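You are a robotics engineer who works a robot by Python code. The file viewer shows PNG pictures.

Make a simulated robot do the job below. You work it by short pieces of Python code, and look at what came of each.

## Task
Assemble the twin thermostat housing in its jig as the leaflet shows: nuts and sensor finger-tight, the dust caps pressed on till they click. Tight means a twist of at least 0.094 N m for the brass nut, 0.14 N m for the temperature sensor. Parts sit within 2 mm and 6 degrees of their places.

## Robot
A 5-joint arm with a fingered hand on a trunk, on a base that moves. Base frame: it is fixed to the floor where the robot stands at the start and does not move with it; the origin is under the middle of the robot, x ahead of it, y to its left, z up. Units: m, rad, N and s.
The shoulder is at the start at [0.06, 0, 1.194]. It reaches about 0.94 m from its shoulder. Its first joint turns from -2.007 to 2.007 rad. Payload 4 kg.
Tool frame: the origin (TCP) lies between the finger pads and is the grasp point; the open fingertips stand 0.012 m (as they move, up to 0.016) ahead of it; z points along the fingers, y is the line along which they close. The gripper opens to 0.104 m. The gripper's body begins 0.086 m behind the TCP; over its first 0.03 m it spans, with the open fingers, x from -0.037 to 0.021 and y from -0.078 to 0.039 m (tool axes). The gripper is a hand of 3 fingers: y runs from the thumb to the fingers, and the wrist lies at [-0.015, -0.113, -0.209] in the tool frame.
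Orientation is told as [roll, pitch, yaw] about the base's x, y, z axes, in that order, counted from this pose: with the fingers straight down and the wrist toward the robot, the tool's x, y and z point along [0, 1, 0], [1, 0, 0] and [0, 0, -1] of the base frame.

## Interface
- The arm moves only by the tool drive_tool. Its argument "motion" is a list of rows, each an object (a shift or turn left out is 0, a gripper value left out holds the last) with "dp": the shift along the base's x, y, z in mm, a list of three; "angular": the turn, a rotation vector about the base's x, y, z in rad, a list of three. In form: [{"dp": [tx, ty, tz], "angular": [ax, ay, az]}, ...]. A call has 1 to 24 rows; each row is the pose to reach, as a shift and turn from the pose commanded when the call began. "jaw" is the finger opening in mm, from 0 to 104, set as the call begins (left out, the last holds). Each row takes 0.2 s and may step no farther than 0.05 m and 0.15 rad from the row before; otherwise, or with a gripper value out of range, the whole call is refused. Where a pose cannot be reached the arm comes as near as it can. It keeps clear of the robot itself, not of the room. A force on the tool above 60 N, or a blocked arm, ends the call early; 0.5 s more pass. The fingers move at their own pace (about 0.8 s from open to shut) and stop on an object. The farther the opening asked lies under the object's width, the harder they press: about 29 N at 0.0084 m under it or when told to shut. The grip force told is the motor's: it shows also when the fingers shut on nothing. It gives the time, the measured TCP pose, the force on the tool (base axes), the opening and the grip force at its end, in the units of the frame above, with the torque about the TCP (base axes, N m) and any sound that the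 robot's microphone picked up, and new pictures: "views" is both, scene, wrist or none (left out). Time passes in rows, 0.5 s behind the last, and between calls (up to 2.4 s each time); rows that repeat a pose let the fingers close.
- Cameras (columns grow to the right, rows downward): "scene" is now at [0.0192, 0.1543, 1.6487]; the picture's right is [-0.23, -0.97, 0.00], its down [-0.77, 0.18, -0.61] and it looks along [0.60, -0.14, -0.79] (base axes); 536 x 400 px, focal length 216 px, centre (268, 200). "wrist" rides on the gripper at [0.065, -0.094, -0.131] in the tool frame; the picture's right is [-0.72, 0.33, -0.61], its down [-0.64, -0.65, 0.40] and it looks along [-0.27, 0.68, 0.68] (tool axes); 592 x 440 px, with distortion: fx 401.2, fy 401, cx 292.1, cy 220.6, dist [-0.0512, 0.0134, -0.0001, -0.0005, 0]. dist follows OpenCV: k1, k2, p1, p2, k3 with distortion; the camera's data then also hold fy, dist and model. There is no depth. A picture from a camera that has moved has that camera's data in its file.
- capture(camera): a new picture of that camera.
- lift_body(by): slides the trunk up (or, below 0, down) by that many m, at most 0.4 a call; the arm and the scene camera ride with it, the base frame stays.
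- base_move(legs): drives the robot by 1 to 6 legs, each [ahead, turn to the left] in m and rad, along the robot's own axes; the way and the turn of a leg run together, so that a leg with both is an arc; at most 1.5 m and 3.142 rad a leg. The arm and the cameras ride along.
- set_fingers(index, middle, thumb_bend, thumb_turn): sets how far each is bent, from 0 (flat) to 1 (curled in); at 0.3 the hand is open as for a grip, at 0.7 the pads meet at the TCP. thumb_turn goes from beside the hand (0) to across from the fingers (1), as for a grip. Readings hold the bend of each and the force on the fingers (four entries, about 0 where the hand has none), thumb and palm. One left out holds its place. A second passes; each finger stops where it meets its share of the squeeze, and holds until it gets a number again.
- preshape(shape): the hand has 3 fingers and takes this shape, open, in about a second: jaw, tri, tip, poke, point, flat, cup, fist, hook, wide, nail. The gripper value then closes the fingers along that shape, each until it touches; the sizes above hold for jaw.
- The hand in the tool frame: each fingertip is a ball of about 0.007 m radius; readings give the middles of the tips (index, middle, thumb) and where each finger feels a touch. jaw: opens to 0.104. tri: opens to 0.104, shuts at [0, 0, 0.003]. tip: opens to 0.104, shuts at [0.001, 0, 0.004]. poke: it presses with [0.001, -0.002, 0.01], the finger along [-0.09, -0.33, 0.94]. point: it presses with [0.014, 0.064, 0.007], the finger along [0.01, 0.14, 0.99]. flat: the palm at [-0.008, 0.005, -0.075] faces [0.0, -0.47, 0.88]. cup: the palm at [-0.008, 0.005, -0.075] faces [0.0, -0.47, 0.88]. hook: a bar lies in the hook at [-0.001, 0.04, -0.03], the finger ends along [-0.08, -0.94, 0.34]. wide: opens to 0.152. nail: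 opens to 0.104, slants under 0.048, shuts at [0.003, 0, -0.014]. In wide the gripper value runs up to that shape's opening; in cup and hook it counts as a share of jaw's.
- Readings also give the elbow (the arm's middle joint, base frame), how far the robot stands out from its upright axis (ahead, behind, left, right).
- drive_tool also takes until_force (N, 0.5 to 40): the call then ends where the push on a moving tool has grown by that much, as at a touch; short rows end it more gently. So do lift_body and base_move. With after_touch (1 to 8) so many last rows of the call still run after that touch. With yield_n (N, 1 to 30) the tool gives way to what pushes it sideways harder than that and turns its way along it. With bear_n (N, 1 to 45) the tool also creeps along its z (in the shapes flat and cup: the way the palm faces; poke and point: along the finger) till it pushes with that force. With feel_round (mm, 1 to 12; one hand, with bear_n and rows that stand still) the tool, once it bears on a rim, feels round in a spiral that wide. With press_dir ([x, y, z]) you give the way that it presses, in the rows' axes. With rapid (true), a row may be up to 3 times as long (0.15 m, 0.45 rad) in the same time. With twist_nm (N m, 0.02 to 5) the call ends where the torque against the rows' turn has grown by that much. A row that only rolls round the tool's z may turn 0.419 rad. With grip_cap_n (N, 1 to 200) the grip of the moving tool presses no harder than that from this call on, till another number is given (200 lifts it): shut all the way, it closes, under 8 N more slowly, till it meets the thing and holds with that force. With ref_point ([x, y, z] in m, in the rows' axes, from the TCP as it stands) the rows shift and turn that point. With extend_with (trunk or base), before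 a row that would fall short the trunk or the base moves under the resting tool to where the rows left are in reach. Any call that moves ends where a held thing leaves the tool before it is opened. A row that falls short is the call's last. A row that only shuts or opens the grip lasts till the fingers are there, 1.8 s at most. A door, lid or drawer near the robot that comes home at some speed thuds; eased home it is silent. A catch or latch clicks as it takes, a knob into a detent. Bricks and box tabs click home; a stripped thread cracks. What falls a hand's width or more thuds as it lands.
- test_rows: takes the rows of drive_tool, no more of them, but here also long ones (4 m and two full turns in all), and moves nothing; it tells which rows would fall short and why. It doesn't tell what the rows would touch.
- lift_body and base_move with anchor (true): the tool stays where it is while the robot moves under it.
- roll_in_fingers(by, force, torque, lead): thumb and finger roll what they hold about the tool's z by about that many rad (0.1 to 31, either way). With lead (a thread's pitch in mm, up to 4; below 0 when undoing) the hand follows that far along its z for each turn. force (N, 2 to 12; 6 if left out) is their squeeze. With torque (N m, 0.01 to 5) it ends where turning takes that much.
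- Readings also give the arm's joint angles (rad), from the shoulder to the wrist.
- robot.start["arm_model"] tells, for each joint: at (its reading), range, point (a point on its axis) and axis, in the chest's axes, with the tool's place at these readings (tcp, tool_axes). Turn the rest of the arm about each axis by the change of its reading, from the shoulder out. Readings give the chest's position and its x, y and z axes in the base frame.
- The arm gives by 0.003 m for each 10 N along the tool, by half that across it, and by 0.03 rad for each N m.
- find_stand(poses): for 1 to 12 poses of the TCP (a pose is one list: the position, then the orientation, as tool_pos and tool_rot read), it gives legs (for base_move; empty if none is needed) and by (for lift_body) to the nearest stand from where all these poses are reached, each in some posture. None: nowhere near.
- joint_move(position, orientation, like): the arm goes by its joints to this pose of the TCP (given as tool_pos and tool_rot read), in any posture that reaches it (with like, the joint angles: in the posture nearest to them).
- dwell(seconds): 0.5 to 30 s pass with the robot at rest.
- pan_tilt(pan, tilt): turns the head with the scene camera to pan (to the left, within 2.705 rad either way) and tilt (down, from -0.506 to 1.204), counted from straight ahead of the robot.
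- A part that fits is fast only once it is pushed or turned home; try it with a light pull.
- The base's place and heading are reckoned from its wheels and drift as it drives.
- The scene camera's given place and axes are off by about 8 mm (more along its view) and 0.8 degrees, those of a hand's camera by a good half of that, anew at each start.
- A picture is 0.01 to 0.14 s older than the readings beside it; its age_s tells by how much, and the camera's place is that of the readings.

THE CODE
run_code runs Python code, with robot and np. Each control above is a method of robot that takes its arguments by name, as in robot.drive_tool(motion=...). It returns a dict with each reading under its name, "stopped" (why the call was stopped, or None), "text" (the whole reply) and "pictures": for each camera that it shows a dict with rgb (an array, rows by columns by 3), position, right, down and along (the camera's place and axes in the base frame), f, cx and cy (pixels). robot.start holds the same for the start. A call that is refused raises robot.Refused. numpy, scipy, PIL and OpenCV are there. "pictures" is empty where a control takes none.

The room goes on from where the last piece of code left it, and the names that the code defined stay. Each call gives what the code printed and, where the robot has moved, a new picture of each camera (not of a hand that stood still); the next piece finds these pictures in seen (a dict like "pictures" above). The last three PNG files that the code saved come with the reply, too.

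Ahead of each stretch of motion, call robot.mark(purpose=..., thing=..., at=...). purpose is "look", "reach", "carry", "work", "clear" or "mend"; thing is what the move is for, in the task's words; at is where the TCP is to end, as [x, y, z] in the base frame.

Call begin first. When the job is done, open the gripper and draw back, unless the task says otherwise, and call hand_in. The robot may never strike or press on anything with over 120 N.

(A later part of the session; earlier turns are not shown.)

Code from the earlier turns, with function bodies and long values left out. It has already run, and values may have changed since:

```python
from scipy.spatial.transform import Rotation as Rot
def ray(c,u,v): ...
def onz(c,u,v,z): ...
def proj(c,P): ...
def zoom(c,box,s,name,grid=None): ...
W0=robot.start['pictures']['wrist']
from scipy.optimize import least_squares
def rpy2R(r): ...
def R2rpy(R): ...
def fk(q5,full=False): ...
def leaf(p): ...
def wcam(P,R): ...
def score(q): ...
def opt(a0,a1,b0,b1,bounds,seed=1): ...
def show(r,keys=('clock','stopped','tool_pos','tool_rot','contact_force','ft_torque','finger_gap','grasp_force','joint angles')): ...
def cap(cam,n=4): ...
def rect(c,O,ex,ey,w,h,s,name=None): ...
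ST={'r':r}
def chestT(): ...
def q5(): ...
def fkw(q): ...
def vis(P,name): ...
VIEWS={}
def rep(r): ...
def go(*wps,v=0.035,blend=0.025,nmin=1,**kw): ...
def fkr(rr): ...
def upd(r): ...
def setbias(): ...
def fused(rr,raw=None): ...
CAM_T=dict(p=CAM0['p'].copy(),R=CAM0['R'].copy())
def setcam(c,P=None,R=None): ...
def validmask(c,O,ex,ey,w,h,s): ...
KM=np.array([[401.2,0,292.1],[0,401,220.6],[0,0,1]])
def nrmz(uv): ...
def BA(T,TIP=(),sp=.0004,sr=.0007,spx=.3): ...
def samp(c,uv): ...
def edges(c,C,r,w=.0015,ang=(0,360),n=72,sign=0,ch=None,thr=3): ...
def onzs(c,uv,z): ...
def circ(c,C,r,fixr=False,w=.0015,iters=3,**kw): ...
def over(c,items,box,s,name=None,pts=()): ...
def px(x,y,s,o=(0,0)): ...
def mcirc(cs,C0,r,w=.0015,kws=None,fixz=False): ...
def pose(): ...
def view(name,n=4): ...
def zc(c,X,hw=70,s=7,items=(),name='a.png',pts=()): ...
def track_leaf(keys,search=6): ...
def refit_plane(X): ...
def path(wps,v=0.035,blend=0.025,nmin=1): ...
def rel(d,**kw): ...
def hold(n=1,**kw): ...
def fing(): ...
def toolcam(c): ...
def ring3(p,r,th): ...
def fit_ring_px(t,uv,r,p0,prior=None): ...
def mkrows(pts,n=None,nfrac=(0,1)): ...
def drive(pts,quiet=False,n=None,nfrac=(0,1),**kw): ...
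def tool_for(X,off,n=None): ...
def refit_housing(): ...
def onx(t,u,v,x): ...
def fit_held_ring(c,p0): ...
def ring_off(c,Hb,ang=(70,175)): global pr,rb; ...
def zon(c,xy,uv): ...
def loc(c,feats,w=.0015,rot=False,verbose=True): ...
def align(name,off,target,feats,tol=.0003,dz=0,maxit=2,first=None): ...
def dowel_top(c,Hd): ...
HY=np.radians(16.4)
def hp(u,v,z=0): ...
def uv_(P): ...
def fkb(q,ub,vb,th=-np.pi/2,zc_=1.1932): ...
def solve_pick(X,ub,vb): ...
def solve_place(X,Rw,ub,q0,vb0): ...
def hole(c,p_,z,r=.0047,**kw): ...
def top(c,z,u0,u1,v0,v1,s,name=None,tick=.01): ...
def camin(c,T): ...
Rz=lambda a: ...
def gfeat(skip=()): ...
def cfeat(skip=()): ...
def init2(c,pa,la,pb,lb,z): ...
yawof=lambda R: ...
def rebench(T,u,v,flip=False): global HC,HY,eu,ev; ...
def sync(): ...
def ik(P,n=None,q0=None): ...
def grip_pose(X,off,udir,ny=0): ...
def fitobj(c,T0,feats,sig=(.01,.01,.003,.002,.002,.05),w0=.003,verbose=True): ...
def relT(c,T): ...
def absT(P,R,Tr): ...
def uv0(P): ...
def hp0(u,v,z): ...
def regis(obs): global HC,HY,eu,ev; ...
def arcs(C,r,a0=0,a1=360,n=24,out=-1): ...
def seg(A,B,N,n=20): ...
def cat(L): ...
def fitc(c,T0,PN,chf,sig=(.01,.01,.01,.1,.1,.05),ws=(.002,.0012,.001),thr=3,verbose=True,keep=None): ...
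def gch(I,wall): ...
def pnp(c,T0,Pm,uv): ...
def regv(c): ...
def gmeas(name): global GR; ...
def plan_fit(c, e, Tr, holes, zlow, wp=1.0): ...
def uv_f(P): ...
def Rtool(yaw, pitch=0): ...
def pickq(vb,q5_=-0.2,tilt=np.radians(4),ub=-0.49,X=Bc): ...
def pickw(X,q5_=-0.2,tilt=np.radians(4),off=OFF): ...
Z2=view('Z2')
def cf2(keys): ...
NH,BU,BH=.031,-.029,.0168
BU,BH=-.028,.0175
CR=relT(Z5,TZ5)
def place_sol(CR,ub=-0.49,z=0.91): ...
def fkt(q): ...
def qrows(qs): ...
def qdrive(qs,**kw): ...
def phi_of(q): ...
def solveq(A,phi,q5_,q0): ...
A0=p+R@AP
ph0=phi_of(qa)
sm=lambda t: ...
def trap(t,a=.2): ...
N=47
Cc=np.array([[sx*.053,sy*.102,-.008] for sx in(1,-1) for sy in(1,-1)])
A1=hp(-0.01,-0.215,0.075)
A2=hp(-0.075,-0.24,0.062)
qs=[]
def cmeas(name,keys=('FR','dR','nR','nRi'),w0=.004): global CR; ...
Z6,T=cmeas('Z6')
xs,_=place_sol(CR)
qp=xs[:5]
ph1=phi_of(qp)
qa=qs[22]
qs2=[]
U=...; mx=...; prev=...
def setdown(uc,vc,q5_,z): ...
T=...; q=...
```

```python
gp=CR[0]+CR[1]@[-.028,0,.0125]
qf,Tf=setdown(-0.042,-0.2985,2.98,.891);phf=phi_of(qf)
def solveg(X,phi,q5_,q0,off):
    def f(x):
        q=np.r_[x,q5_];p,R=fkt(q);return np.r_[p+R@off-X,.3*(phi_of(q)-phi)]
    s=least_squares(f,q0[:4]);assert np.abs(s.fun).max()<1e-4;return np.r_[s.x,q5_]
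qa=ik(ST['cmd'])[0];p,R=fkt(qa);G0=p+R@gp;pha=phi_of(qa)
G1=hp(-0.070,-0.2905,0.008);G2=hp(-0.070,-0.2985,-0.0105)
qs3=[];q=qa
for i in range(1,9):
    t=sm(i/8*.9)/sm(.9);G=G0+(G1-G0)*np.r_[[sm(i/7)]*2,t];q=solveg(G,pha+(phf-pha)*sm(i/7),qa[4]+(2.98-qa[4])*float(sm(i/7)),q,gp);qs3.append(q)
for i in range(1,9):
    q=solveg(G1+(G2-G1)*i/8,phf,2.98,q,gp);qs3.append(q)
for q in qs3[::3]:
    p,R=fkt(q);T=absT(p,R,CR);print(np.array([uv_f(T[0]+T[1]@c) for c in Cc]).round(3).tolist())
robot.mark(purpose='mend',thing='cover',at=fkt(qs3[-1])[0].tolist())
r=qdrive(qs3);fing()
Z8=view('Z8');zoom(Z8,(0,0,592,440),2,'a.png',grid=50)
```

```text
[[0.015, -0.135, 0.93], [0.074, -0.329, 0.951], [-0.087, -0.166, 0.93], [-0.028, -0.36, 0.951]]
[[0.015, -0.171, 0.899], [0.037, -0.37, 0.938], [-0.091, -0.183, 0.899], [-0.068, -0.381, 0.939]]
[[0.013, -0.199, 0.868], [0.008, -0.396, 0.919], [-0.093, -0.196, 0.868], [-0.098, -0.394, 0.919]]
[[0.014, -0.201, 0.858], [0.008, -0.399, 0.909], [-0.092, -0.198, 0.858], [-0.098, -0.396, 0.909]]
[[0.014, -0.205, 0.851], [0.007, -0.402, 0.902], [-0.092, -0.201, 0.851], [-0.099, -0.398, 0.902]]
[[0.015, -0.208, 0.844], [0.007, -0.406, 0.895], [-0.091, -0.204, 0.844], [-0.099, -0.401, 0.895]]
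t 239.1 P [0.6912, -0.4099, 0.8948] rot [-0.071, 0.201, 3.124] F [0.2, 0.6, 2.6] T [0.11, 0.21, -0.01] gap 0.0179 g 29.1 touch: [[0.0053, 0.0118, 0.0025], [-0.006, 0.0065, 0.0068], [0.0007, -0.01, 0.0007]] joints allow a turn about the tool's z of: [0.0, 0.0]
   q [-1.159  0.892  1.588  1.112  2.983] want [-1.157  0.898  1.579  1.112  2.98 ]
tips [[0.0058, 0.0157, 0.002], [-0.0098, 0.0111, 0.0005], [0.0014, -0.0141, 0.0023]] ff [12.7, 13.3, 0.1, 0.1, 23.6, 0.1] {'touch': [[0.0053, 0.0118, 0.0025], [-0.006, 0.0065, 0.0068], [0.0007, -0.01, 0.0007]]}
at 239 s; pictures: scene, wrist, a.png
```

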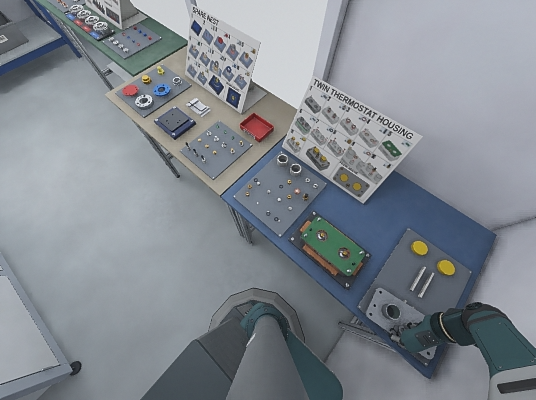

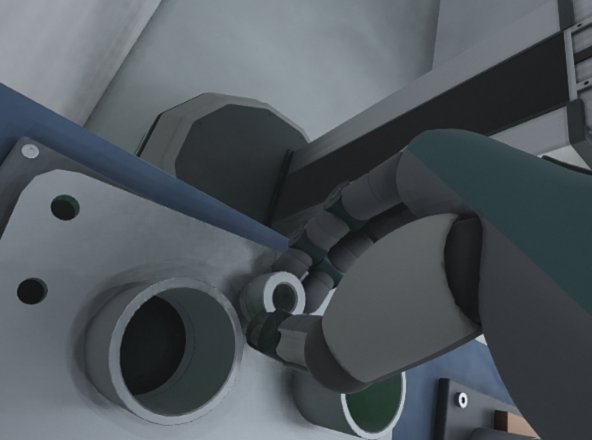

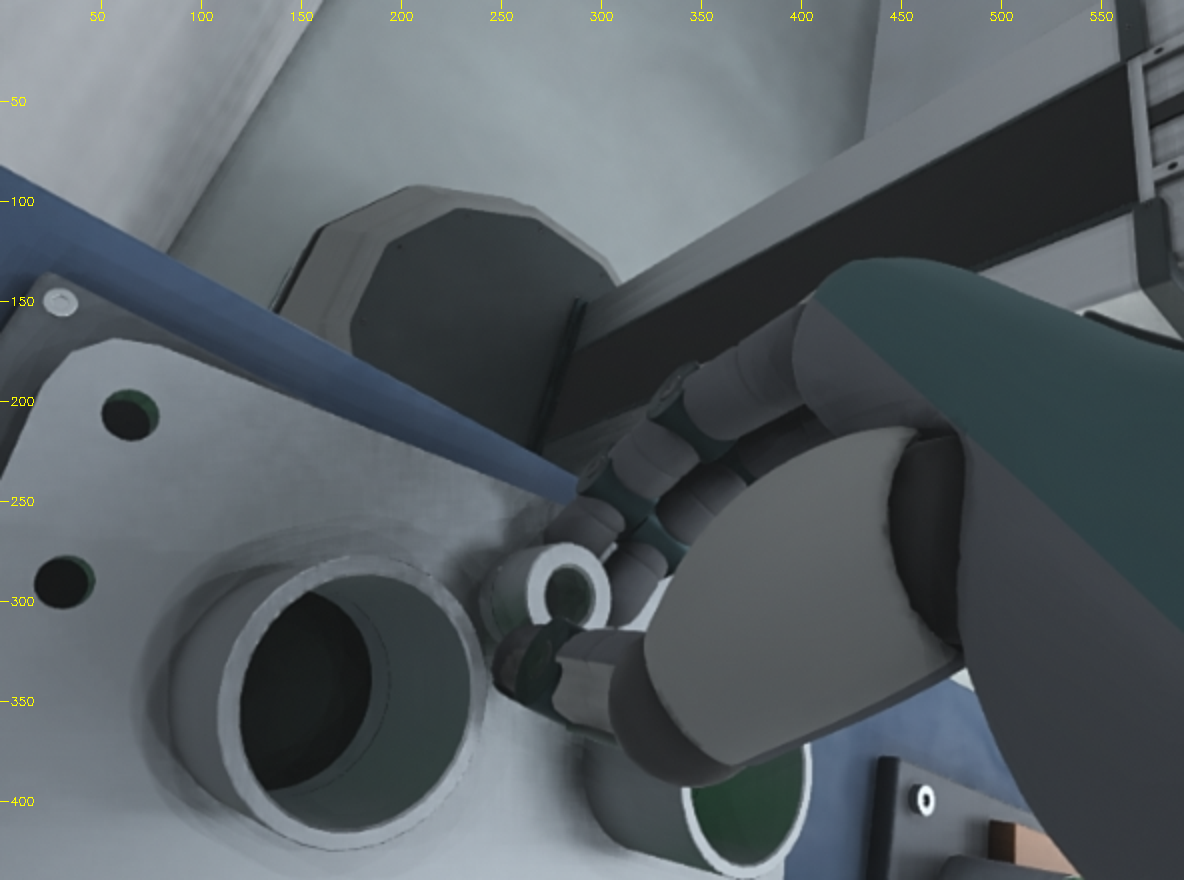

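```python
T0=init2(Z8,(65,207),(-.0391,-.088),(32,291),(-.0089,-.088),.878)
T8c,E=fitobj(Z8,T0,cf2(['FR','dR','nR','nRi']),sig=(.01,.01,.005,.1,.1,.1),w0=.004)
T8c,E=fitobj(Z8,T8c,cf2(['FR','dR','nR','nRi']),sig=(.01,.01,.005,.1,.1,.1),w0=.002)
print(uv_(T8c[0]),yawof(T8c[1])-np.degrees(HY),np.degrees(T8c[1][2]));over(Z8,[(T8c[0]+T8c[1]@[0,.046,NH],.022),(T8c[0]+T8c[1]@[BU,0,BH],.011)],(0,140,430,440),2.5,'a.png',pts=E)
CRb=relT(Z8,T8c);print('tips in cover',[(CRb[1].T@(np.array(t)-CRb[0])).round(4).tolist() for t in ST['r']['fingertips']],'tool axes in cover\n',CRb[1].round(3))
```

```text
len 0.03141952792580587 0.030200000000000005
fit [1.19 0.09 0.76] [-3.51 -1.06  0.01] [48, 48, 45, 48] med mm 0.084
fit [ 0. -0. -0.] [-0. -0. -0.] [48, 48, 45, 48] med mm 0.083
[-0.0436 -0.2974  0.8788] 6.632894148503114 [-0.321  -3.6483 57.1786]
tips in cover [[-0.0429, 0.0031, 0.0099], [-0.0332, 0.0156, 0.0142], [-0.0143, -0.0046, 0.0155]] tool axes in cover
 [[-0.376 -0.917 -0.13 ]
 [-0.901  0.395 -0.179]
 [ 0.216  0.05  -0.975]]
at 239 s; pictures: a.png
```

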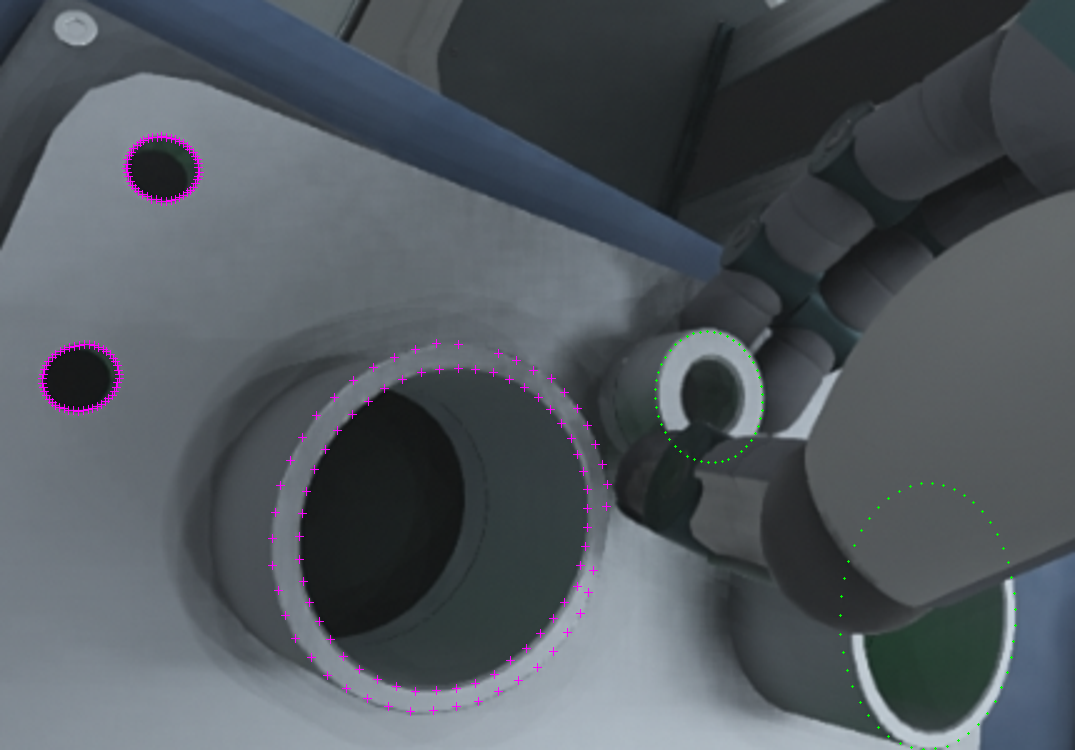

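```python
t=toolcam(Z2)
def onx(t,u,v,x): o,d=ray(t,u,v);return o+d*(x-o[0])/d[0]
print('index dip',onx(t,*px(545,428,3,(120,80)),.0054+.008),'pip',onx(t,*px(660,322,3,(120,80)),.0054+.009),'thumb ip',onx(t,*px(418,850,3,(120,80)),.0005+.009))
TL=(np.r_[T8c[0][:2],.878],Rz(np.radians(yawof(T8c[1]))))
TH=np.array([.0006,-.0235,.003]);FM=np.array([-.0025,.0235,.003]);DI=np.array([.0085,0,0])
def regrip(T,yt,yf,zt=.0095,zf=-.0045,q0=None):
    def f(q):
        p,R=fkt(q);a=T[1].T@(p+R@TH-T[0]);b=T[1].T@(p+R@FM-T[0])
        return np.r_[(a[0]+b[0])/2+.035,a[1]-yt,b[1]-yf,a[2]-zt,b[2]-zf]
    s=least_squares(f,q5() if q0 is None else q0);return s.x
for yt,yf in((0,0),(.001,.004),(.001,.007),(0,.008),(-.001,.010)):
    q=regrip(TL,yt,yf);p,R=fkt(q);Rr=TL[1].T@R
    cr=(R.T@(TL[0]-p),R.T@TL[1])
    print(yt,yf,q.round(3),'side',np.degrees(np.arcsin(Rr[2,0])).round(1),'idx',(TL[1].T@(p+R@(FM+DI)-TL[0])).round(4),'mid',(TL[1].T@(p+R@(FM-DI)-TL[0])).round(4),'cam',uv_(p+R@CAM_T['p']),'place',place_sol(cr)[0].round(3))
```

```text
index dip [ 0.0134  0.0329 -0.0102] pip [ 0.0144  0.0407 -0.0338] thumb ip [ 0.0095 -0.0389 -0.0197]
0 0 [-1.088  0.901  1.61   1.064  2.317] side -18.0 idx [-0.0561 -0.008  -0.0071] mid [-0.0589  0.008  -0.0019] cam [-0.0051 -0.3974  1.0115] place [-0.969  1.028  1.223  1.325  2.317  0.352]
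0.001 0.004 [-1.101  0.879  1.65   1.02   2.42 ] side -15.2 idx [-0.0567 -0.0042 -0.0067] mid [-0.0582  0.0122 -0.0023] cam [-0.0138 -0.3939  1.0165] place [-0.982  0.997  1.279  1.273  2.421  0.351]
0.001 0.007 [-1.111  0.863  1.678  0.988  2.519] side -12.7 idx [-0.0572 -0.0013 -0.0064] mid [-0.0573  0.0153 -0.0026] cam [-0.0216 -0.3914  1.0206] place [-0.992  0.975  1.318  1.236  2.52   0.35 ]
0 0.008 [-1.116  0.855  1.691  0.972  2.582] side -11.3 idx [-0.0575 -0.0003 -0.0062] mid [-0.0567  0.0163 -0.0028] cam [-0.0264 -0.3907  1.023 ] place [-0.997  0.965  1.336  1.218  2.582  0.349]
-0.001 0.01 [-1.125  0.847  1.707  0.952  2.677] side -9.2 idx [-0.0579  0.0017 -0.0059] mid [-0.0557  0.0183 -0.0031] cam [-0.0334 -0.3888  1.0262] place [-1.006  0.953  1.358  1.195  2.677  0.349]
at 239 s; pictures: none, as the robot has not moved
```

```python
qg=regrip(TL,.002,.007);pg,Rg=fkt(qg)
qa=ik(ST['cmd'])[0];pa,Ra=fkt(qa);pha,phg=phi_of(qa),phi_of(qg)
qs4=[];q=qa
for i in range(1,11):
    t=float(sm((i-2)/8));X=pa+(pg+[0,0,.018]-pa)*np.r_[t,t,0];X[2]=pa[2]+(pg[2]+.018-pa[2])*float(sm(i/5))
    q=solveg(X,pha+(phg-pha)*t,qa[4]+(qg[4]-qa[4])*t,q,np.zeros(3));qs4.append(q)
    p,R=fkt(q)
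    if i%2==0: print([(TL[1].T@(p+R@np.array(a)-TL[0])).round(3).tolist() for a in([.0055,.030,.003],[-.011,.030,.003],[.0005,-.030,.003],[.0005,-.042,-.02])])
robot.mark(purpose='mend',thing='cover',at=pg.tolist())
r=qdrive([qa]+qs4,jaw=46);fing()
Z9=view('Z9')
T9c,E=fitobj(Z9,TL,cf2(['FR','dR','nR','nRi']),sig=(.01,.01,.003,.02,.02,.1),w0=.004);print(uv_(T9c[0]),yawof(T9c[1])-np.degrees(HY),np.degrees(T9c[1][2]))
over(Z9,[(T9c[0]+T9c[1]@[0,.046,NH],.022),(T9c[0]+T9c[1]@[BU,0,BH],.011)],(0,0,592,440),2,'a.png',pts=E)
```

```text
[[-0.054, 0.007, 0.008], [-0.048, 0.023, 0.009], [0.001, -0.011, 0.021], [0.007, -0.015, 0.045]]
[[-0.056, 0.006, 0.012], [-0.051, 0.022, 0.014], [0.001, -0.009, 0.026], [0.006, -0.014, 0.051]]
[[-0.059, 0.003, 0.012], [-0.056, 0.019, 0.014], [-0.002, -0.005, 0.028], [0.003, -0.01, 0.053]]
[[-0.062, 0.001, 0.01], [-0.062, 0.017, 0.014], [-0.005, -0.0, 0.029], [-0.001, -0.006, 0.054]]
[[-0.063, -0.001, 0.01], [-0.064, 0.016, 0.013], [-0.006, 0.002, 0.03], [-0.002, -0.004, 0.054]]
t 243.9 P [0.6808, -0.4091, 0.8986] rot [-0.245, 0.316, -2.805] F [-0.4, 0.3, -0.7] T [-0.02, -0.04, 0.0] gap 0.0461 g 0.1 joints allow a turn about the tool's z of: [0.0, 0.0]
   q [-1.115  0.827  1.689  1.019  2.498] want [-1.11   0.826  1.683  1.025  2.489]
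tips [[0.0063, 0.0297, 0.004], [-0.011, 0.0302, 0.0033], [0.0001, -0.0319, 0.0031]] ff [0.0, 0.1, 0.1, 0.0, 0.1, 0.1] {}
Traceback (most recent call last):
  File "code87", line 18, in fitobj
    s=least_squares(f,x,x_scale=[.001]*3+[.01]*3);x=s.x
  File "code87", line 13, in f
    d=np.linalg.norm(onzs(t,E,C[2])[:,:2]-C[:2],axis=1)
                     ~~~~^^^^^^^^^^
  File "code16", line 20, in onzs
    D=nrmz(uv)@np.array([c['right'],c['down'],c['along']]);return c['position']+D*((z-c['position'][2])/D[:,2:])
      ~~~~^^^^
  File "code15", line 30, in nrmz
    p=cv2.undistortPoints(np.array(uv,float).reshape(-1,1,2),KM,DI).reshape(-1,2);return np.c_[p,np.ones(len(p))]
      ~~~~~~~~~~~~~~~~~~~^^^^^^^^^^^^^^^^^^^^^^^^^^^^^^^^^^^^^^^^^^
cv2.error: OpenCV(4.12.0) /io/opencv/modules/calib3d/src/undistort.dispatch.cpp:362: error: (-215:Assertion failed) CV_IS_MAT(_distCoeffs) && (_distCoeffs->rows == 1 || _distCoeffs->cols == 1) && (_distCoeffs->rows*_distCoeffs->cols == 4 || _distCoeffs->rows*_distCoeffs->cols == 5 || _distCoeffs->rows*_distCoeffs->cols == 8 || _distCoeffs->rows*_distCoeffs->cols == 12 || _distCoeffs->rows*_distCoeffs->cols == 14) in function 'cvUndistortPointsInternal'
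at 244 s; pictures: scene, wrist
```

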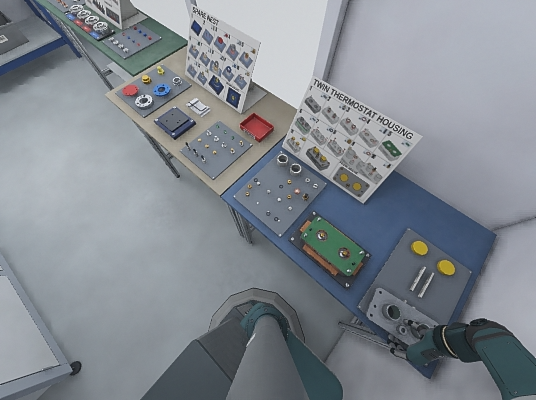

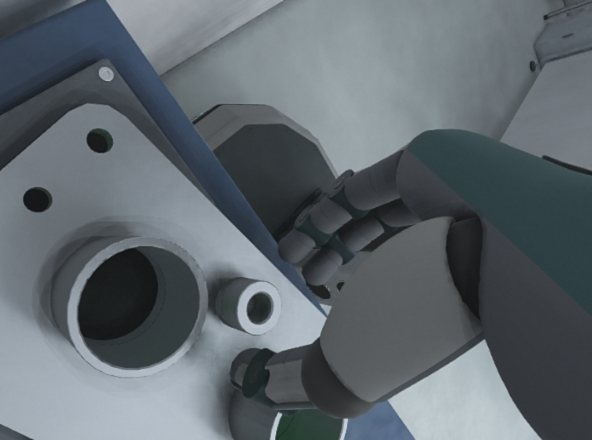

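```python
DX=np.array([.0085,0,0]);DI=np.array(W0['dist'],float);print(KM,DI,W0['f'],W0['fy'],W0['cx'],W0['cy'])
X=TL[0];print(onzs(Z9,proj(Z9,X),X[2])-X)
T9c,E=fitobj(Z9,TL,cf2(['FR','dR','nR','nRi']),sig=(.01,.01,.003,.02,.02,.1),w0=.004);print(uv_(T9c[0]),yawof(T9c[1])-np.degrees(HY),np.degrees(T9c[1][2]))
over(Z9,[(T9c[0]+T9c[1]@[0,.046,NH],.022),(T9c[0]+T9c[1]@[BU,0,BH],.011)],(0,0,592,440),2,'a.png',pts=np.r_[E,proj(camin(Z9,T9c),np.linspace([-.053,-.09,0],[-.053,.09,0],30))])
cr=relT(Z9,T9c);print('tips in cover',[(cr[1].T@(np.array(t)-cr[0])).round(4).tolist() for t in ST['r']['fingertips']])
```

```text
[[401.2   0.  292.1]
 [  0.  401.  220.6]
 [  0.    0.    1. ]] [-0.0512  0.0134 -0.0001 -0.0005  0.    ] 401.2 401.0 292.1 220.6
[[-0. -0.  0.]]
fit [ 0.7   1.02 -0.75] [-0.39 -0.29  1.78] [48, 48, 39, 48] med mm 0.086
[-0.0426 -0.2966  0.8772] 8.414204562902464 [ 0.1104 -0.4733 57.2937]
tips in cover [[-0.0631, 0.0035, 0.0077], [-0.0638, 0.0202, 0.0123], [-0.005, 0.0047, 0.029]]
at 244 s; pictures: a.png
```

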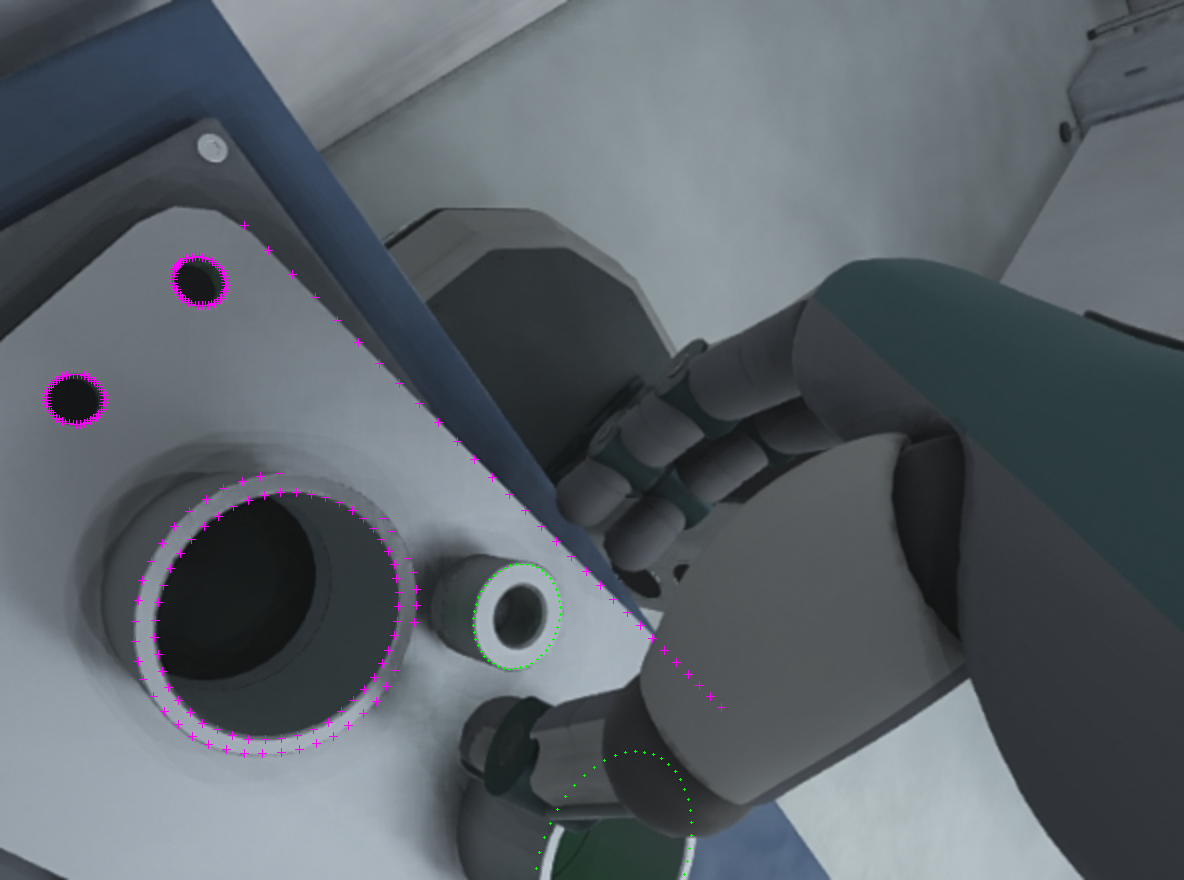

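```python
def qmeas(c):
    s=least_squares(lambda q:np.r_[fkt(q)[0]-c['P'],.3*Rot.from_matrix(fkt(q)[1]@c['R'].T).as_rotvec()],q5());return s.x
TL=(T9c[0],Rz(np.radians(yawof(T9c[1]))))
qg=regrip(TL,.002,.0075);qm=qmeas(Z9);qa=ik(ST['cmd'])[0];qg2=qa+(qg-qm);print(qg,qm,qa)
pg,Rg=fkt(qg2);pa,Ra=fkt(qa);pha,phg=phi_of(qa),phi_of(qg2)
qs4=[];q=qa
for i in range(1,8):
    t=float(sm(i/4));X=pa+(pg-pa)*np.r_[t,t,min(1,(i/7))]
    q=solveg(X,pha+(phg-pha)*t,qa[4]+(qg2[4]-qa[4])*t,q,np.zeros(3));qs4.append(q)
r=qdrive(qs4,until_force=3);fing()
Z10=view('Z10')
T10c,E=fitobj(Z10,TL,cf2(['FR','dR','nR','nRi']),sig=(.01,.01,.003,.02,.02,.1),w0=.003);print(uv_(T10c[0]),yawof(T10c[1])-np.degrees(HY),np.degrees(T10c[1][2]))
cr=relT(Z10,T10c);print('tips in cover',[(cr[1].T@(np.array(t)-cr[0])).round(4).tolist() for t in ST['r']['fingertips']]);zoom(Z10,(150,150,440,440),3.5,'a.png')
```

```text
[-1.1084  0.873   1.6618  1.0049  2.462 ] [-1.1171  0.8277  1.6874  1.0198  2.4991] [-1.1098  0.8263  1.6831  1.0249  2.4891]
t 245.7 P [0.6834, -0.4135, 0.8828] rot [-0.264, 0.317, -2.781] F [-0.5, 0.3, -0.5] T [0.01, -0.01, -0.01] gap 0.0461 g 0.0 joints allow a turn about the tool's z of: [0.0, 0.0]
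   q [-1.105  0.873  1.66   1.009  2.456] want [-1.101  0.872  1.657  1.01   2.452]
tips [[0.0063, 0.0297, 0.004], [-0.011, 0.0302, 0.0033], [0.0001, -0.0319, 0.0031]] ff [0.0, 0.0, 0.0, 0.0, 0.1, 0.0] {}
fit [-0.73 -1.27  0.49] [-0.25 -0.22  0.01] [48, 48, 38, 48] med mm 0.093
[-0.0437 -0.2977  0.8777] 8.421727447271772 [ 0.1033 -0.3166 57.2948]
tips in cover [[-0.0621, -0.0002, -0.0092], [-0.0633, 0.0164, -0.0043], [-0.0041, 0.0023, 0.0124]]
at 246 s; pictures: scene, wrist, a.png
```

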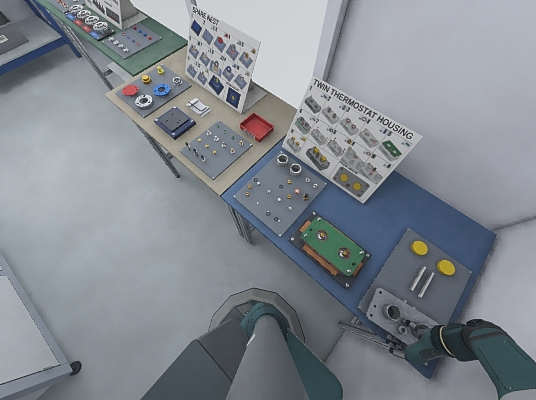

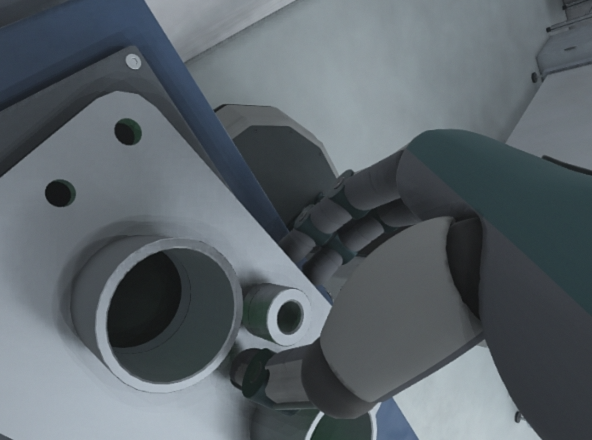

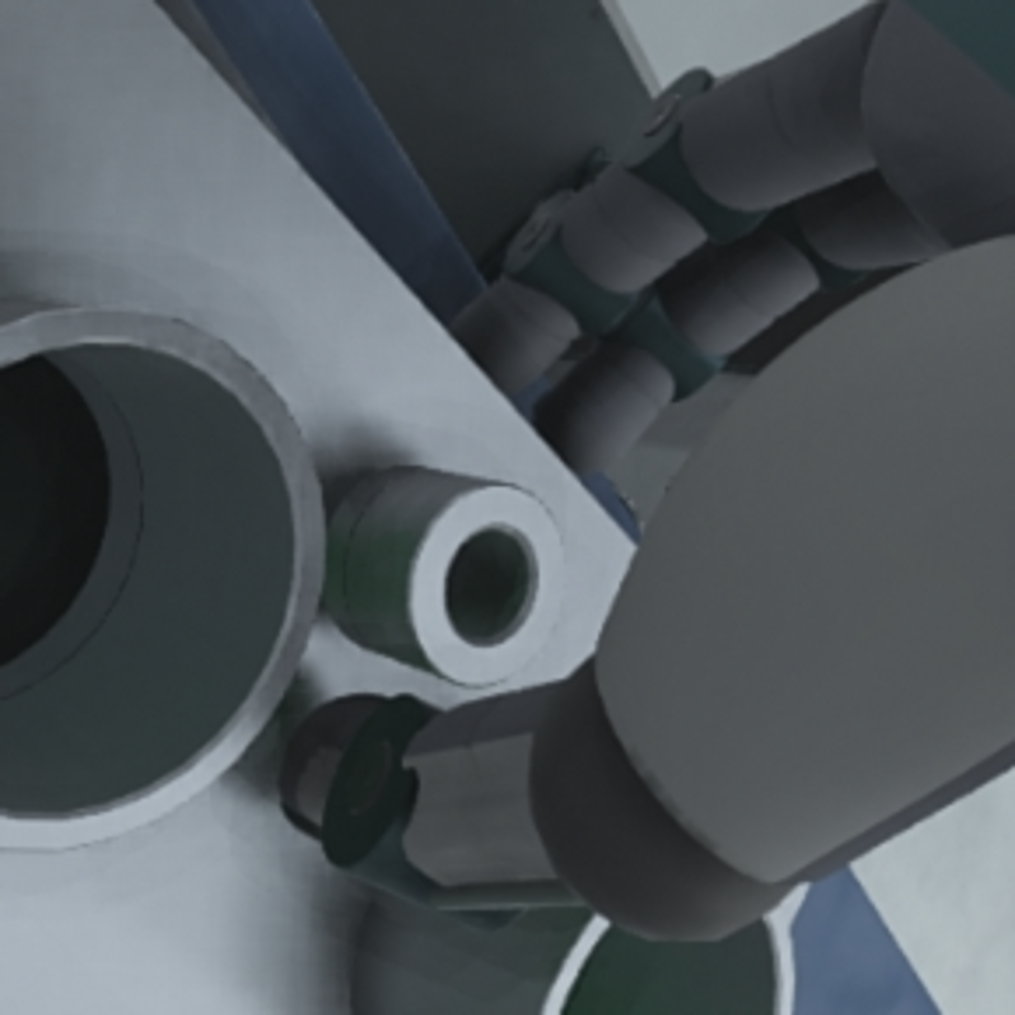

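```python
qa=ik(ST['cmd'])[0];pa,Ra=fkt(qa);pha=phi_of(qa)
def qshift(d,q=None):
    q=ik(ST['cmd'])[0] if q is None else q
    return solveg(fkt(q)[0]+np.array(d),phi_of(q),q[4],q,np.zeros(3))
q=qshift(TL[1]@[-.0014,0,.0005])
r=qdrive([q]*5,jaw=0,grip_cap_n=20);fing()
Z11=view('Z11')
T11c,E=fitobj(Z11,T10c,cf2(['FR','dR','nR','nRi']),sig=(.01,.01,.003,.05,.05,.1),w0=.003);print(uv_(T11c[0]),yawof(T11c[1])-np.degrees(HY),np.degrees(T11c[1][2]))
CR=relT(Z11,T11c);print('tips in cover',[(CR[1].T@(np.array(t)-CR[0])).round(4).tolist() for t in ST['r']['fingertips']],'touch',[(CR[1].T@(np.array(t)-CR[0])).round(4).tolist() for t in ST['r']['touch'] if t is not None]);zoom(Z11,(150,150,440,440),3.5,'a.png')
```

```text
t 247.2 P [0.6817, -0.413, 0.8837] rot [-0.264, 0.317, -2.783] F [-3.0, 0.5, 1.9] T [0.01, -0.04, -0.04] gap 0.023 g 15.0 mean force: [-0.65, 0.16, 0.66] touch: [[0.0069, 0.0057, 0.0018], -, [0.0043, -0.0024, 0.0048]] joints allow a turn about the tool's z of: [0.0, 0.0]
   q [-1.105  0.867  1.667  1.009  2.456] want [-1.099  0.868  1.663  1.008  2.452]
tips [[0.0051, 0.0098, 0.0013], [-0.0108, 0.0155, 0.0018], [0.0016, -0.003, -0.0039]] ff [2.2, 0.0, 0.0, 0.0, 2.7, 0.1] {'touch': [[0.0069, 0.0057, 0.0018], None, [0.0043, -0.0024, 0.0048]]}
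fit [6.31 0.56 5.34] [ 0.36 -0.13 -5.  ] [0, 14, 7, 7] med mm 0.202
[-0.0374 -0.2988  0.8831] 3.4157332161854317 [ 0.3541 -0.0295 57.2947]
tips in cover [[-0.0519, -0.0019, -0.0034], [-0.0589, 0.0134, -0.0017], [-0.0416, 0.0004, 0.0061]] touch [[-0.0476, -0.0034, -0.0031], [-0.0393, 0.0002, -0.0027]]
at 247 s; pictures: scene, wrist, a.png
```

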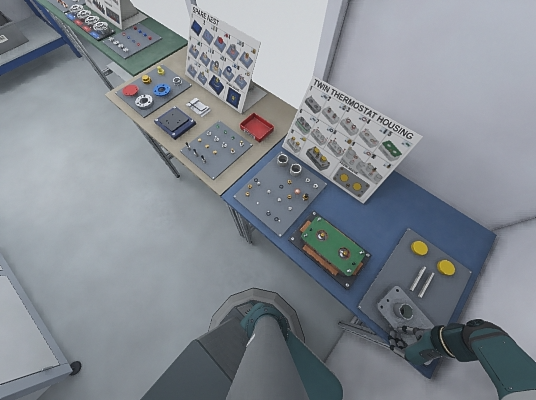

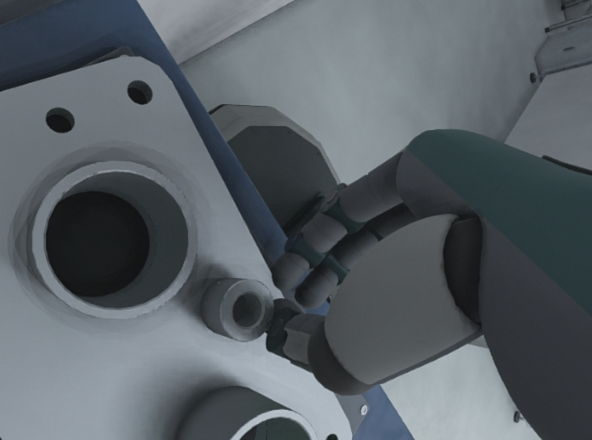

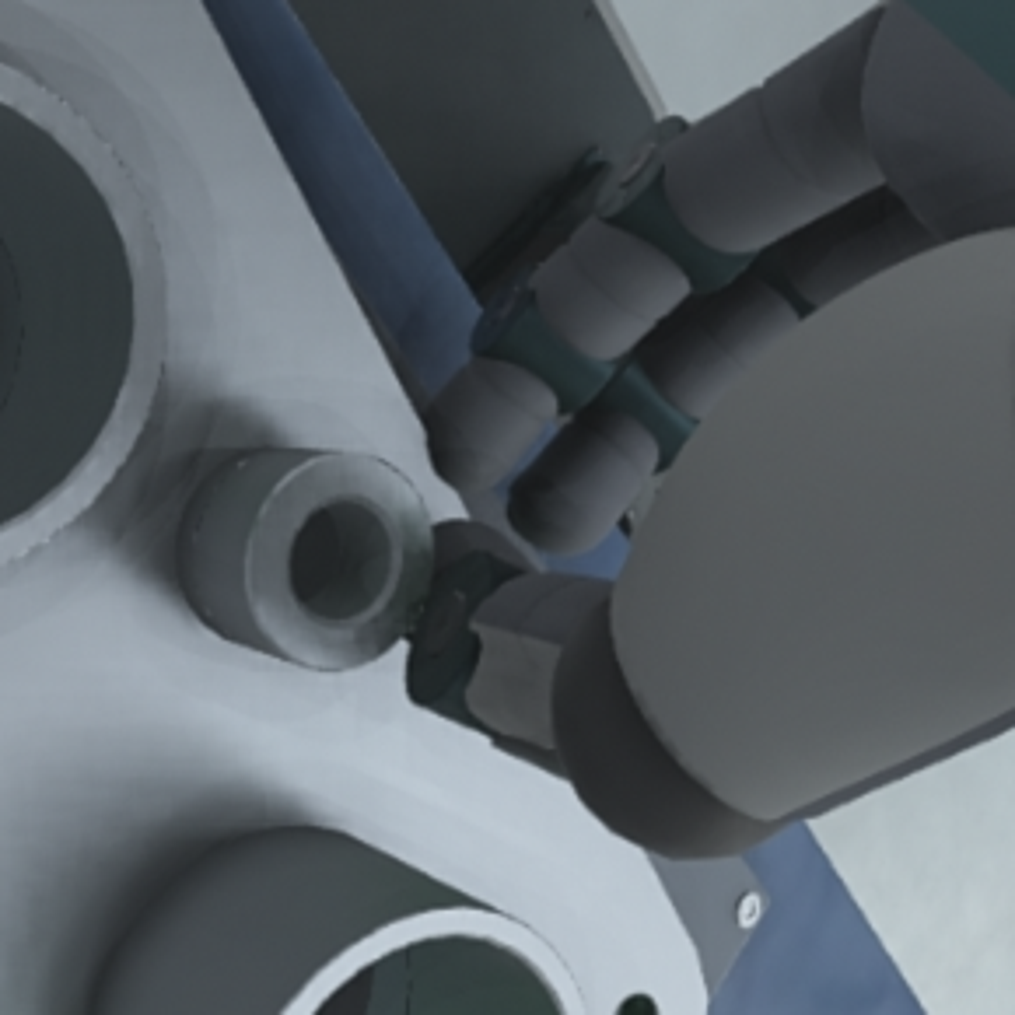

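```python
T0=pnp(Z11,T10c,[[-.0391,-.088,0],[-.0089,-.088,0],[BU,0,BH],[0,-.046,NH],[-.0391,.088,0]],[(139.5,92),(60,120),(247,310),(115,240),(332,440)])
def cf3(keys):
    F=cf2([k for k in keys if k[:2]!='nL'])
    if 'nL' in keys: F+=[(np.array([0,.046,NH]),.022,dict(sign=-1,n=48)),(np.array([0,.046,NH]),.019,dict(sign=1,n=48))]
    return F
T11c,E=fitobj(Z11,T0,cf3(['FR','dR','nR','nRi','nL']),sig=(.01,.01,.01,.2,.2,.2),w0=.003);print(uv_(T11c[0]),yawof(T11c[1])-np.degrees(HY),np.degrees(T11c[1][2]))
print(np.array([uv_f(T11c[0]+T11c[1]@c) for c in Cc]).round(4))
CR=relT(Z11,T11c);print('tips in cover',[(CR[1].T@(np.array(t)-CR[0])).round(4).tolist() for t in ST['r']['fingertips']],'touch',[(CR[1].T@(np.array(t)-CR[0])).round(4).tolist() for t in ST['r']['touch'] if t is not None])
over(Z11,[],(0,0,592,440),2,'a.png',pts=E)
S=cap('scene');zoom(S,(340,210,490,380),6,'b.png')
```

```text
pnp res [ 0.4 -1.  -0.3  0.8 -1.4 -0.9  0.8  0.5  0.4  0.6]
fit [1.16 0.05 2.95] [ 0.23 -3.83 -0.75] [48, 48, 42, 48, 15, 14] med mm 0.09
[-0.0343 -0.3189  0.8777] -9.865728296720793 [-0.6214  5.1684 57.0588]
[[ 0.0354 -0.2272  0.8783]
 [ 0.0004 -0.4273  0.8599]
 [-0.069  -0.2091  0.8795]
 [-0.104  -0.4092  0.8611]]
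tips in cover [[-0.0566, 0.0056, 0.0005], [-0.0669, 0.0189, 0.0009], [-0.0472, 0.0111, 0.0098]] touch [[-0.0521, 0.0052, 0.001], [-0.0449, 0.0106, 0.001]]
at 247 s; pictures: a.png, b.png
```

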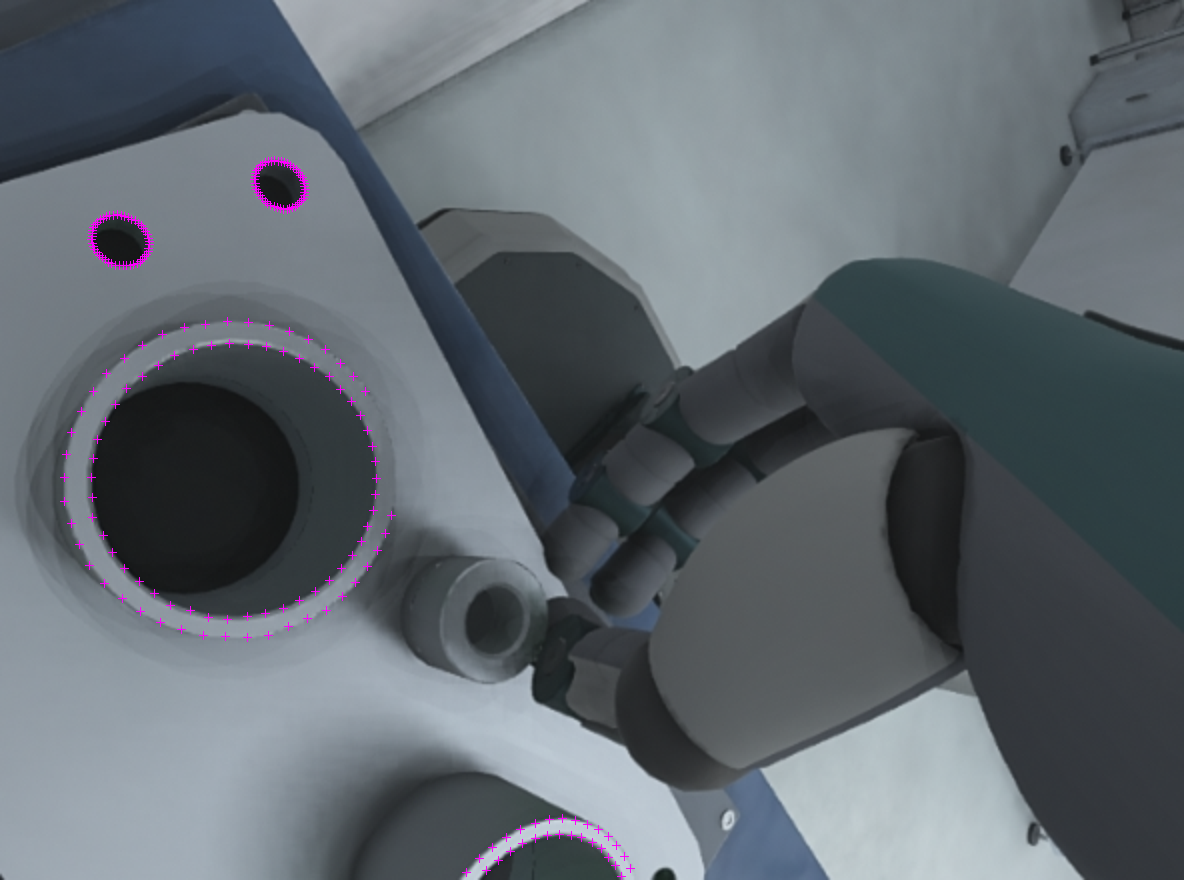

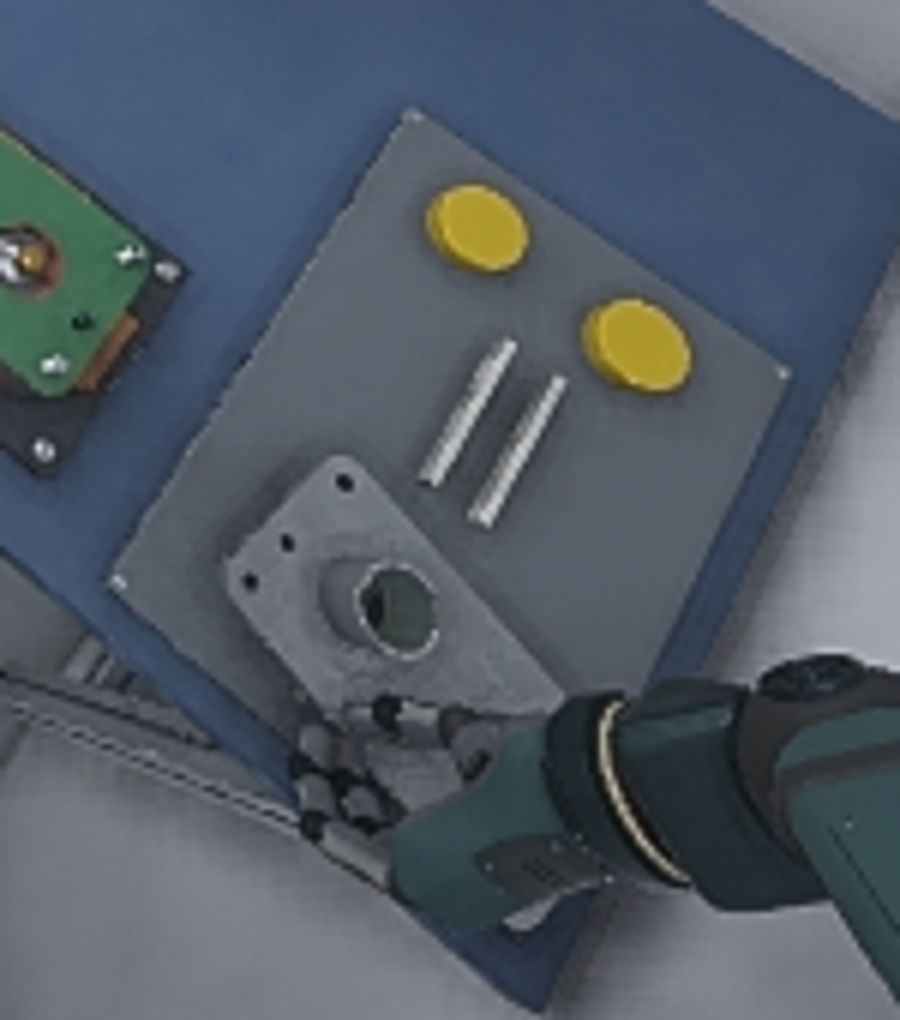

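```python
robot.mark(purpose='mend',thing='cover',at=(T11c[0]+T11c[1]@[BU,0,.015]).tolist())
r=qdrive([qshift([-.001,0,z]) for z in(.003,.010,.019,.026)],jaw=4);fing()
Z12=view('Z12')
T12c,E=fitobj(Z12,T11c,cf3(['FR','dR','nR','nRi','nL']),sig=(.01,.01,.01,.2,.2,.2),w0=.004);print(uv_(T12c[0]),yawof(T12c[1])-np.degrees(HY),np.degrees(T12c[1][2]))
print(np.array([uv_f(T12c[0]+T12c[1]@c) for c in Cc]).round(4));over(Z12,[],(0,0,592,440),2,'a.png',pts=E)
```

```text
t 248.3 P [0.6813, -0.4144, 0.8924] rot [-0.264, 0.317, -2.783] F [0.2, 0.2, -0.2] T [-0.02, -0.02, 0.02] gap 0.0115 g 11.9 joints allow a turn about the tool's z of: [0.0, 0.0] stopped in row 4: the held thing left the tool; the commanded pose is now the measured one
   q [-1.103  0.848  1.677  1.018  2.454] want [-1.099  0.809  1.681  1.049  2.452]
tips [[0.0053, 0.0068, 0.0022], [-0.0109, 0.0089, 0.002], [0.0012, -0.0036, -0.0005]] ff [0.0, 0.1, 0.0, 0.0, 0.0, 0.0] {}
fit [ 4.79 -0.27  0.21] [ 1.32  0.57 -0.54] [48, 48, 48, 48, 15, 13] med mm 0.089
[-0.0298 -0.3205  0.8779] -10.389049481713238 [-1.0746  6.5288 56.9124]
[[ 0.0409 -0.2294  0.8806]
 [ 0.0039 -0.4287  0.8573]
 [-0.0634 -0.2103  0.8825]
 [-0.1004 -0.4096  0.8593]]
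at 248 s; pictures: scene, wrist, a.png
```

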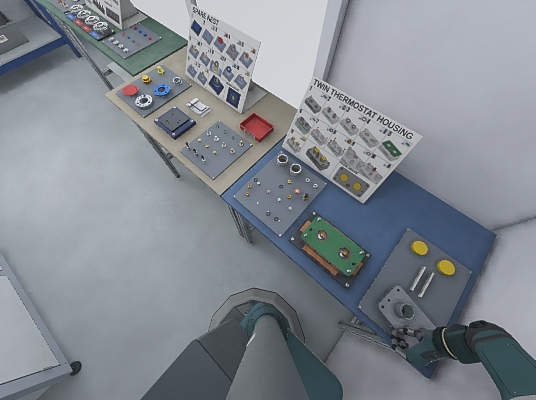

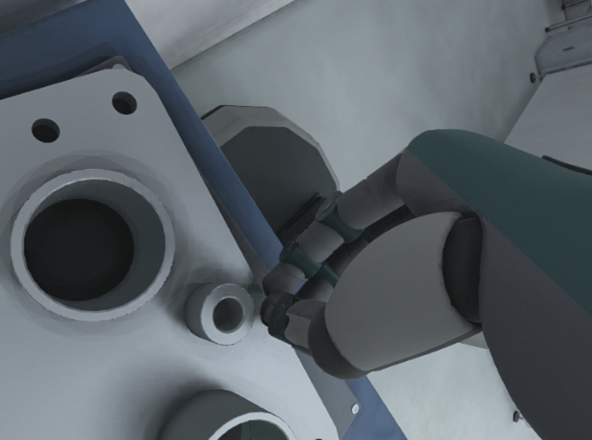

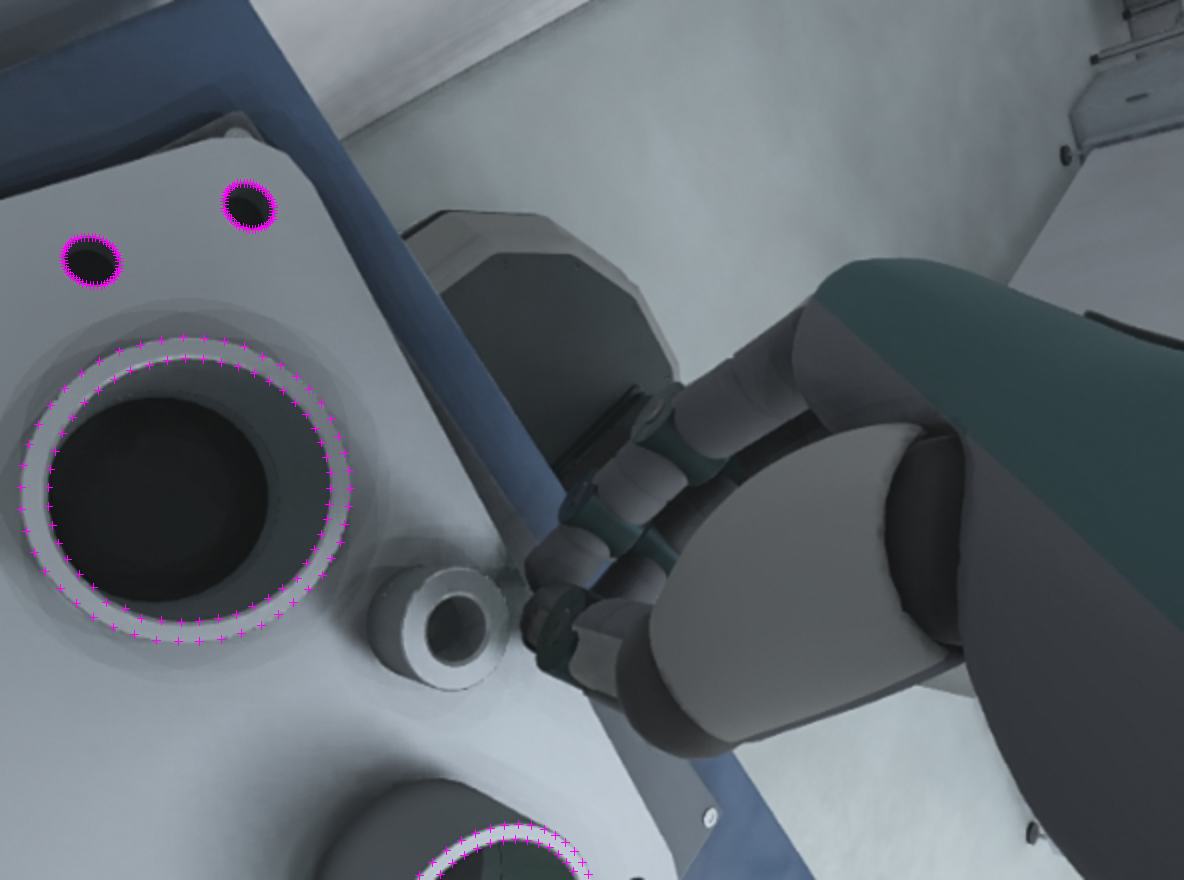

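```python
def bossq(T,q5_,zc=.0118,tilt=np.radians(3),q0=None):
    def f(x):
        q=np.r_[x,q5_];p,R=fkt(q);return np.r_[p+R@[-.002,0,.003]-(T[0]+T[1]@[BU,0,zc]),.3*((T[1].T@R)[2,1]+np.sin(tilt))]
    s=least_squares(f,(q5() if q0 is None else q0)[:4]);return np.r_[s.x,q5_]
for q5_ in(2.65,2.7,2.75,2.8,2.85):
    q=bossq(T12c,q5_);p,R=fkt(q);Rr=T12c[1].T@R;CR=(R.T@(T12c[0]-p),R.T@T12c[1])
    q2,T=setdown(-0.04,-0.2985,2.99,.880)
    print(q5_,'obl',np.degrees(np.arctan2(-Rr[1,1],-Rr[0,1])).round(1),'side',np.degrees(np.arcsin(Rr[2,0])).round(1),'cam',uv_(p+R@CAM_T['p']),'| end yaw',round(yawof(T[1])-np.degrees(HY),1),'az',round(-90-np.degrees(q2[0]),1),'tilt',np.degrees(T[1][2,:2]).round(1))
# yaw of the cover that suits the upright posture (no roll)
for psi in(-30,-26,-22,-18):
    T=(hp(-0.04,-0.2985,-.022),Rz(HY+np.radians(psi)))
    def f(q):
        p,R=fkt(q);a=T[1].T@(p+R@[.0006,-.0225,.003]-T[0]);b=T[1].T@(p+R@[-.0025,.0225,.003]-T[0]);return np.r_[(a[0]+b[0])/2+.037,a[1],b[1],a[2]+.004,b[2]-.0095]
    q=least_squares(f,[-1.2,.8,2.2,-.6,0]).x;p,R=fkt(q);print(psi,q.round(3),'side',np.degrees(np.arcsin(R[2,0])).round(1))
```

```text
2.65 obl 6.0 side -10.2 cam [ 0.0222 -0.4282  1.0047] | end yaw -21.9 az -22.4 tilt [-0.  -5.2]
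2.7 obl 4.0 side -8.4 cam [ 0.019  -0.4274  1.0075] | end yaw -20.0 az -22.5 tilt [ 0.  -3.5]
2.75 obl 2.0 side -6.7 cam [ 0.016  -0.4266  1.0102] | end yaw -18.0 az -22.7 tilt [-0.  -1.8]
2.8 obl -0.1 side -5.0 cam [ 0.0132 -0.4257  1.0127] | end yaw -16.1 az -22.9 tilt [-0.  -0.1]
2.85 obl -2.1 side -3.3 cam [ 0.0105 -0.4247  1.0151] | end yaw -14.1 az -23.0 tilt [-0.   1.6]
-30 [-1.14   0.802  2.408 -1.02   0.021] side 1.0
-26 [-1.141  0.797  2.407 -1.01  -0.062] side -2.9
-22 [-1.142  0.795  2.406 -1.009 -0.144] side -6.7
-18 [-1.143  0.796  2.407 -1.016 -0.226] side -10.5
at 248 s; pictures: none, as the robot has not moved
```

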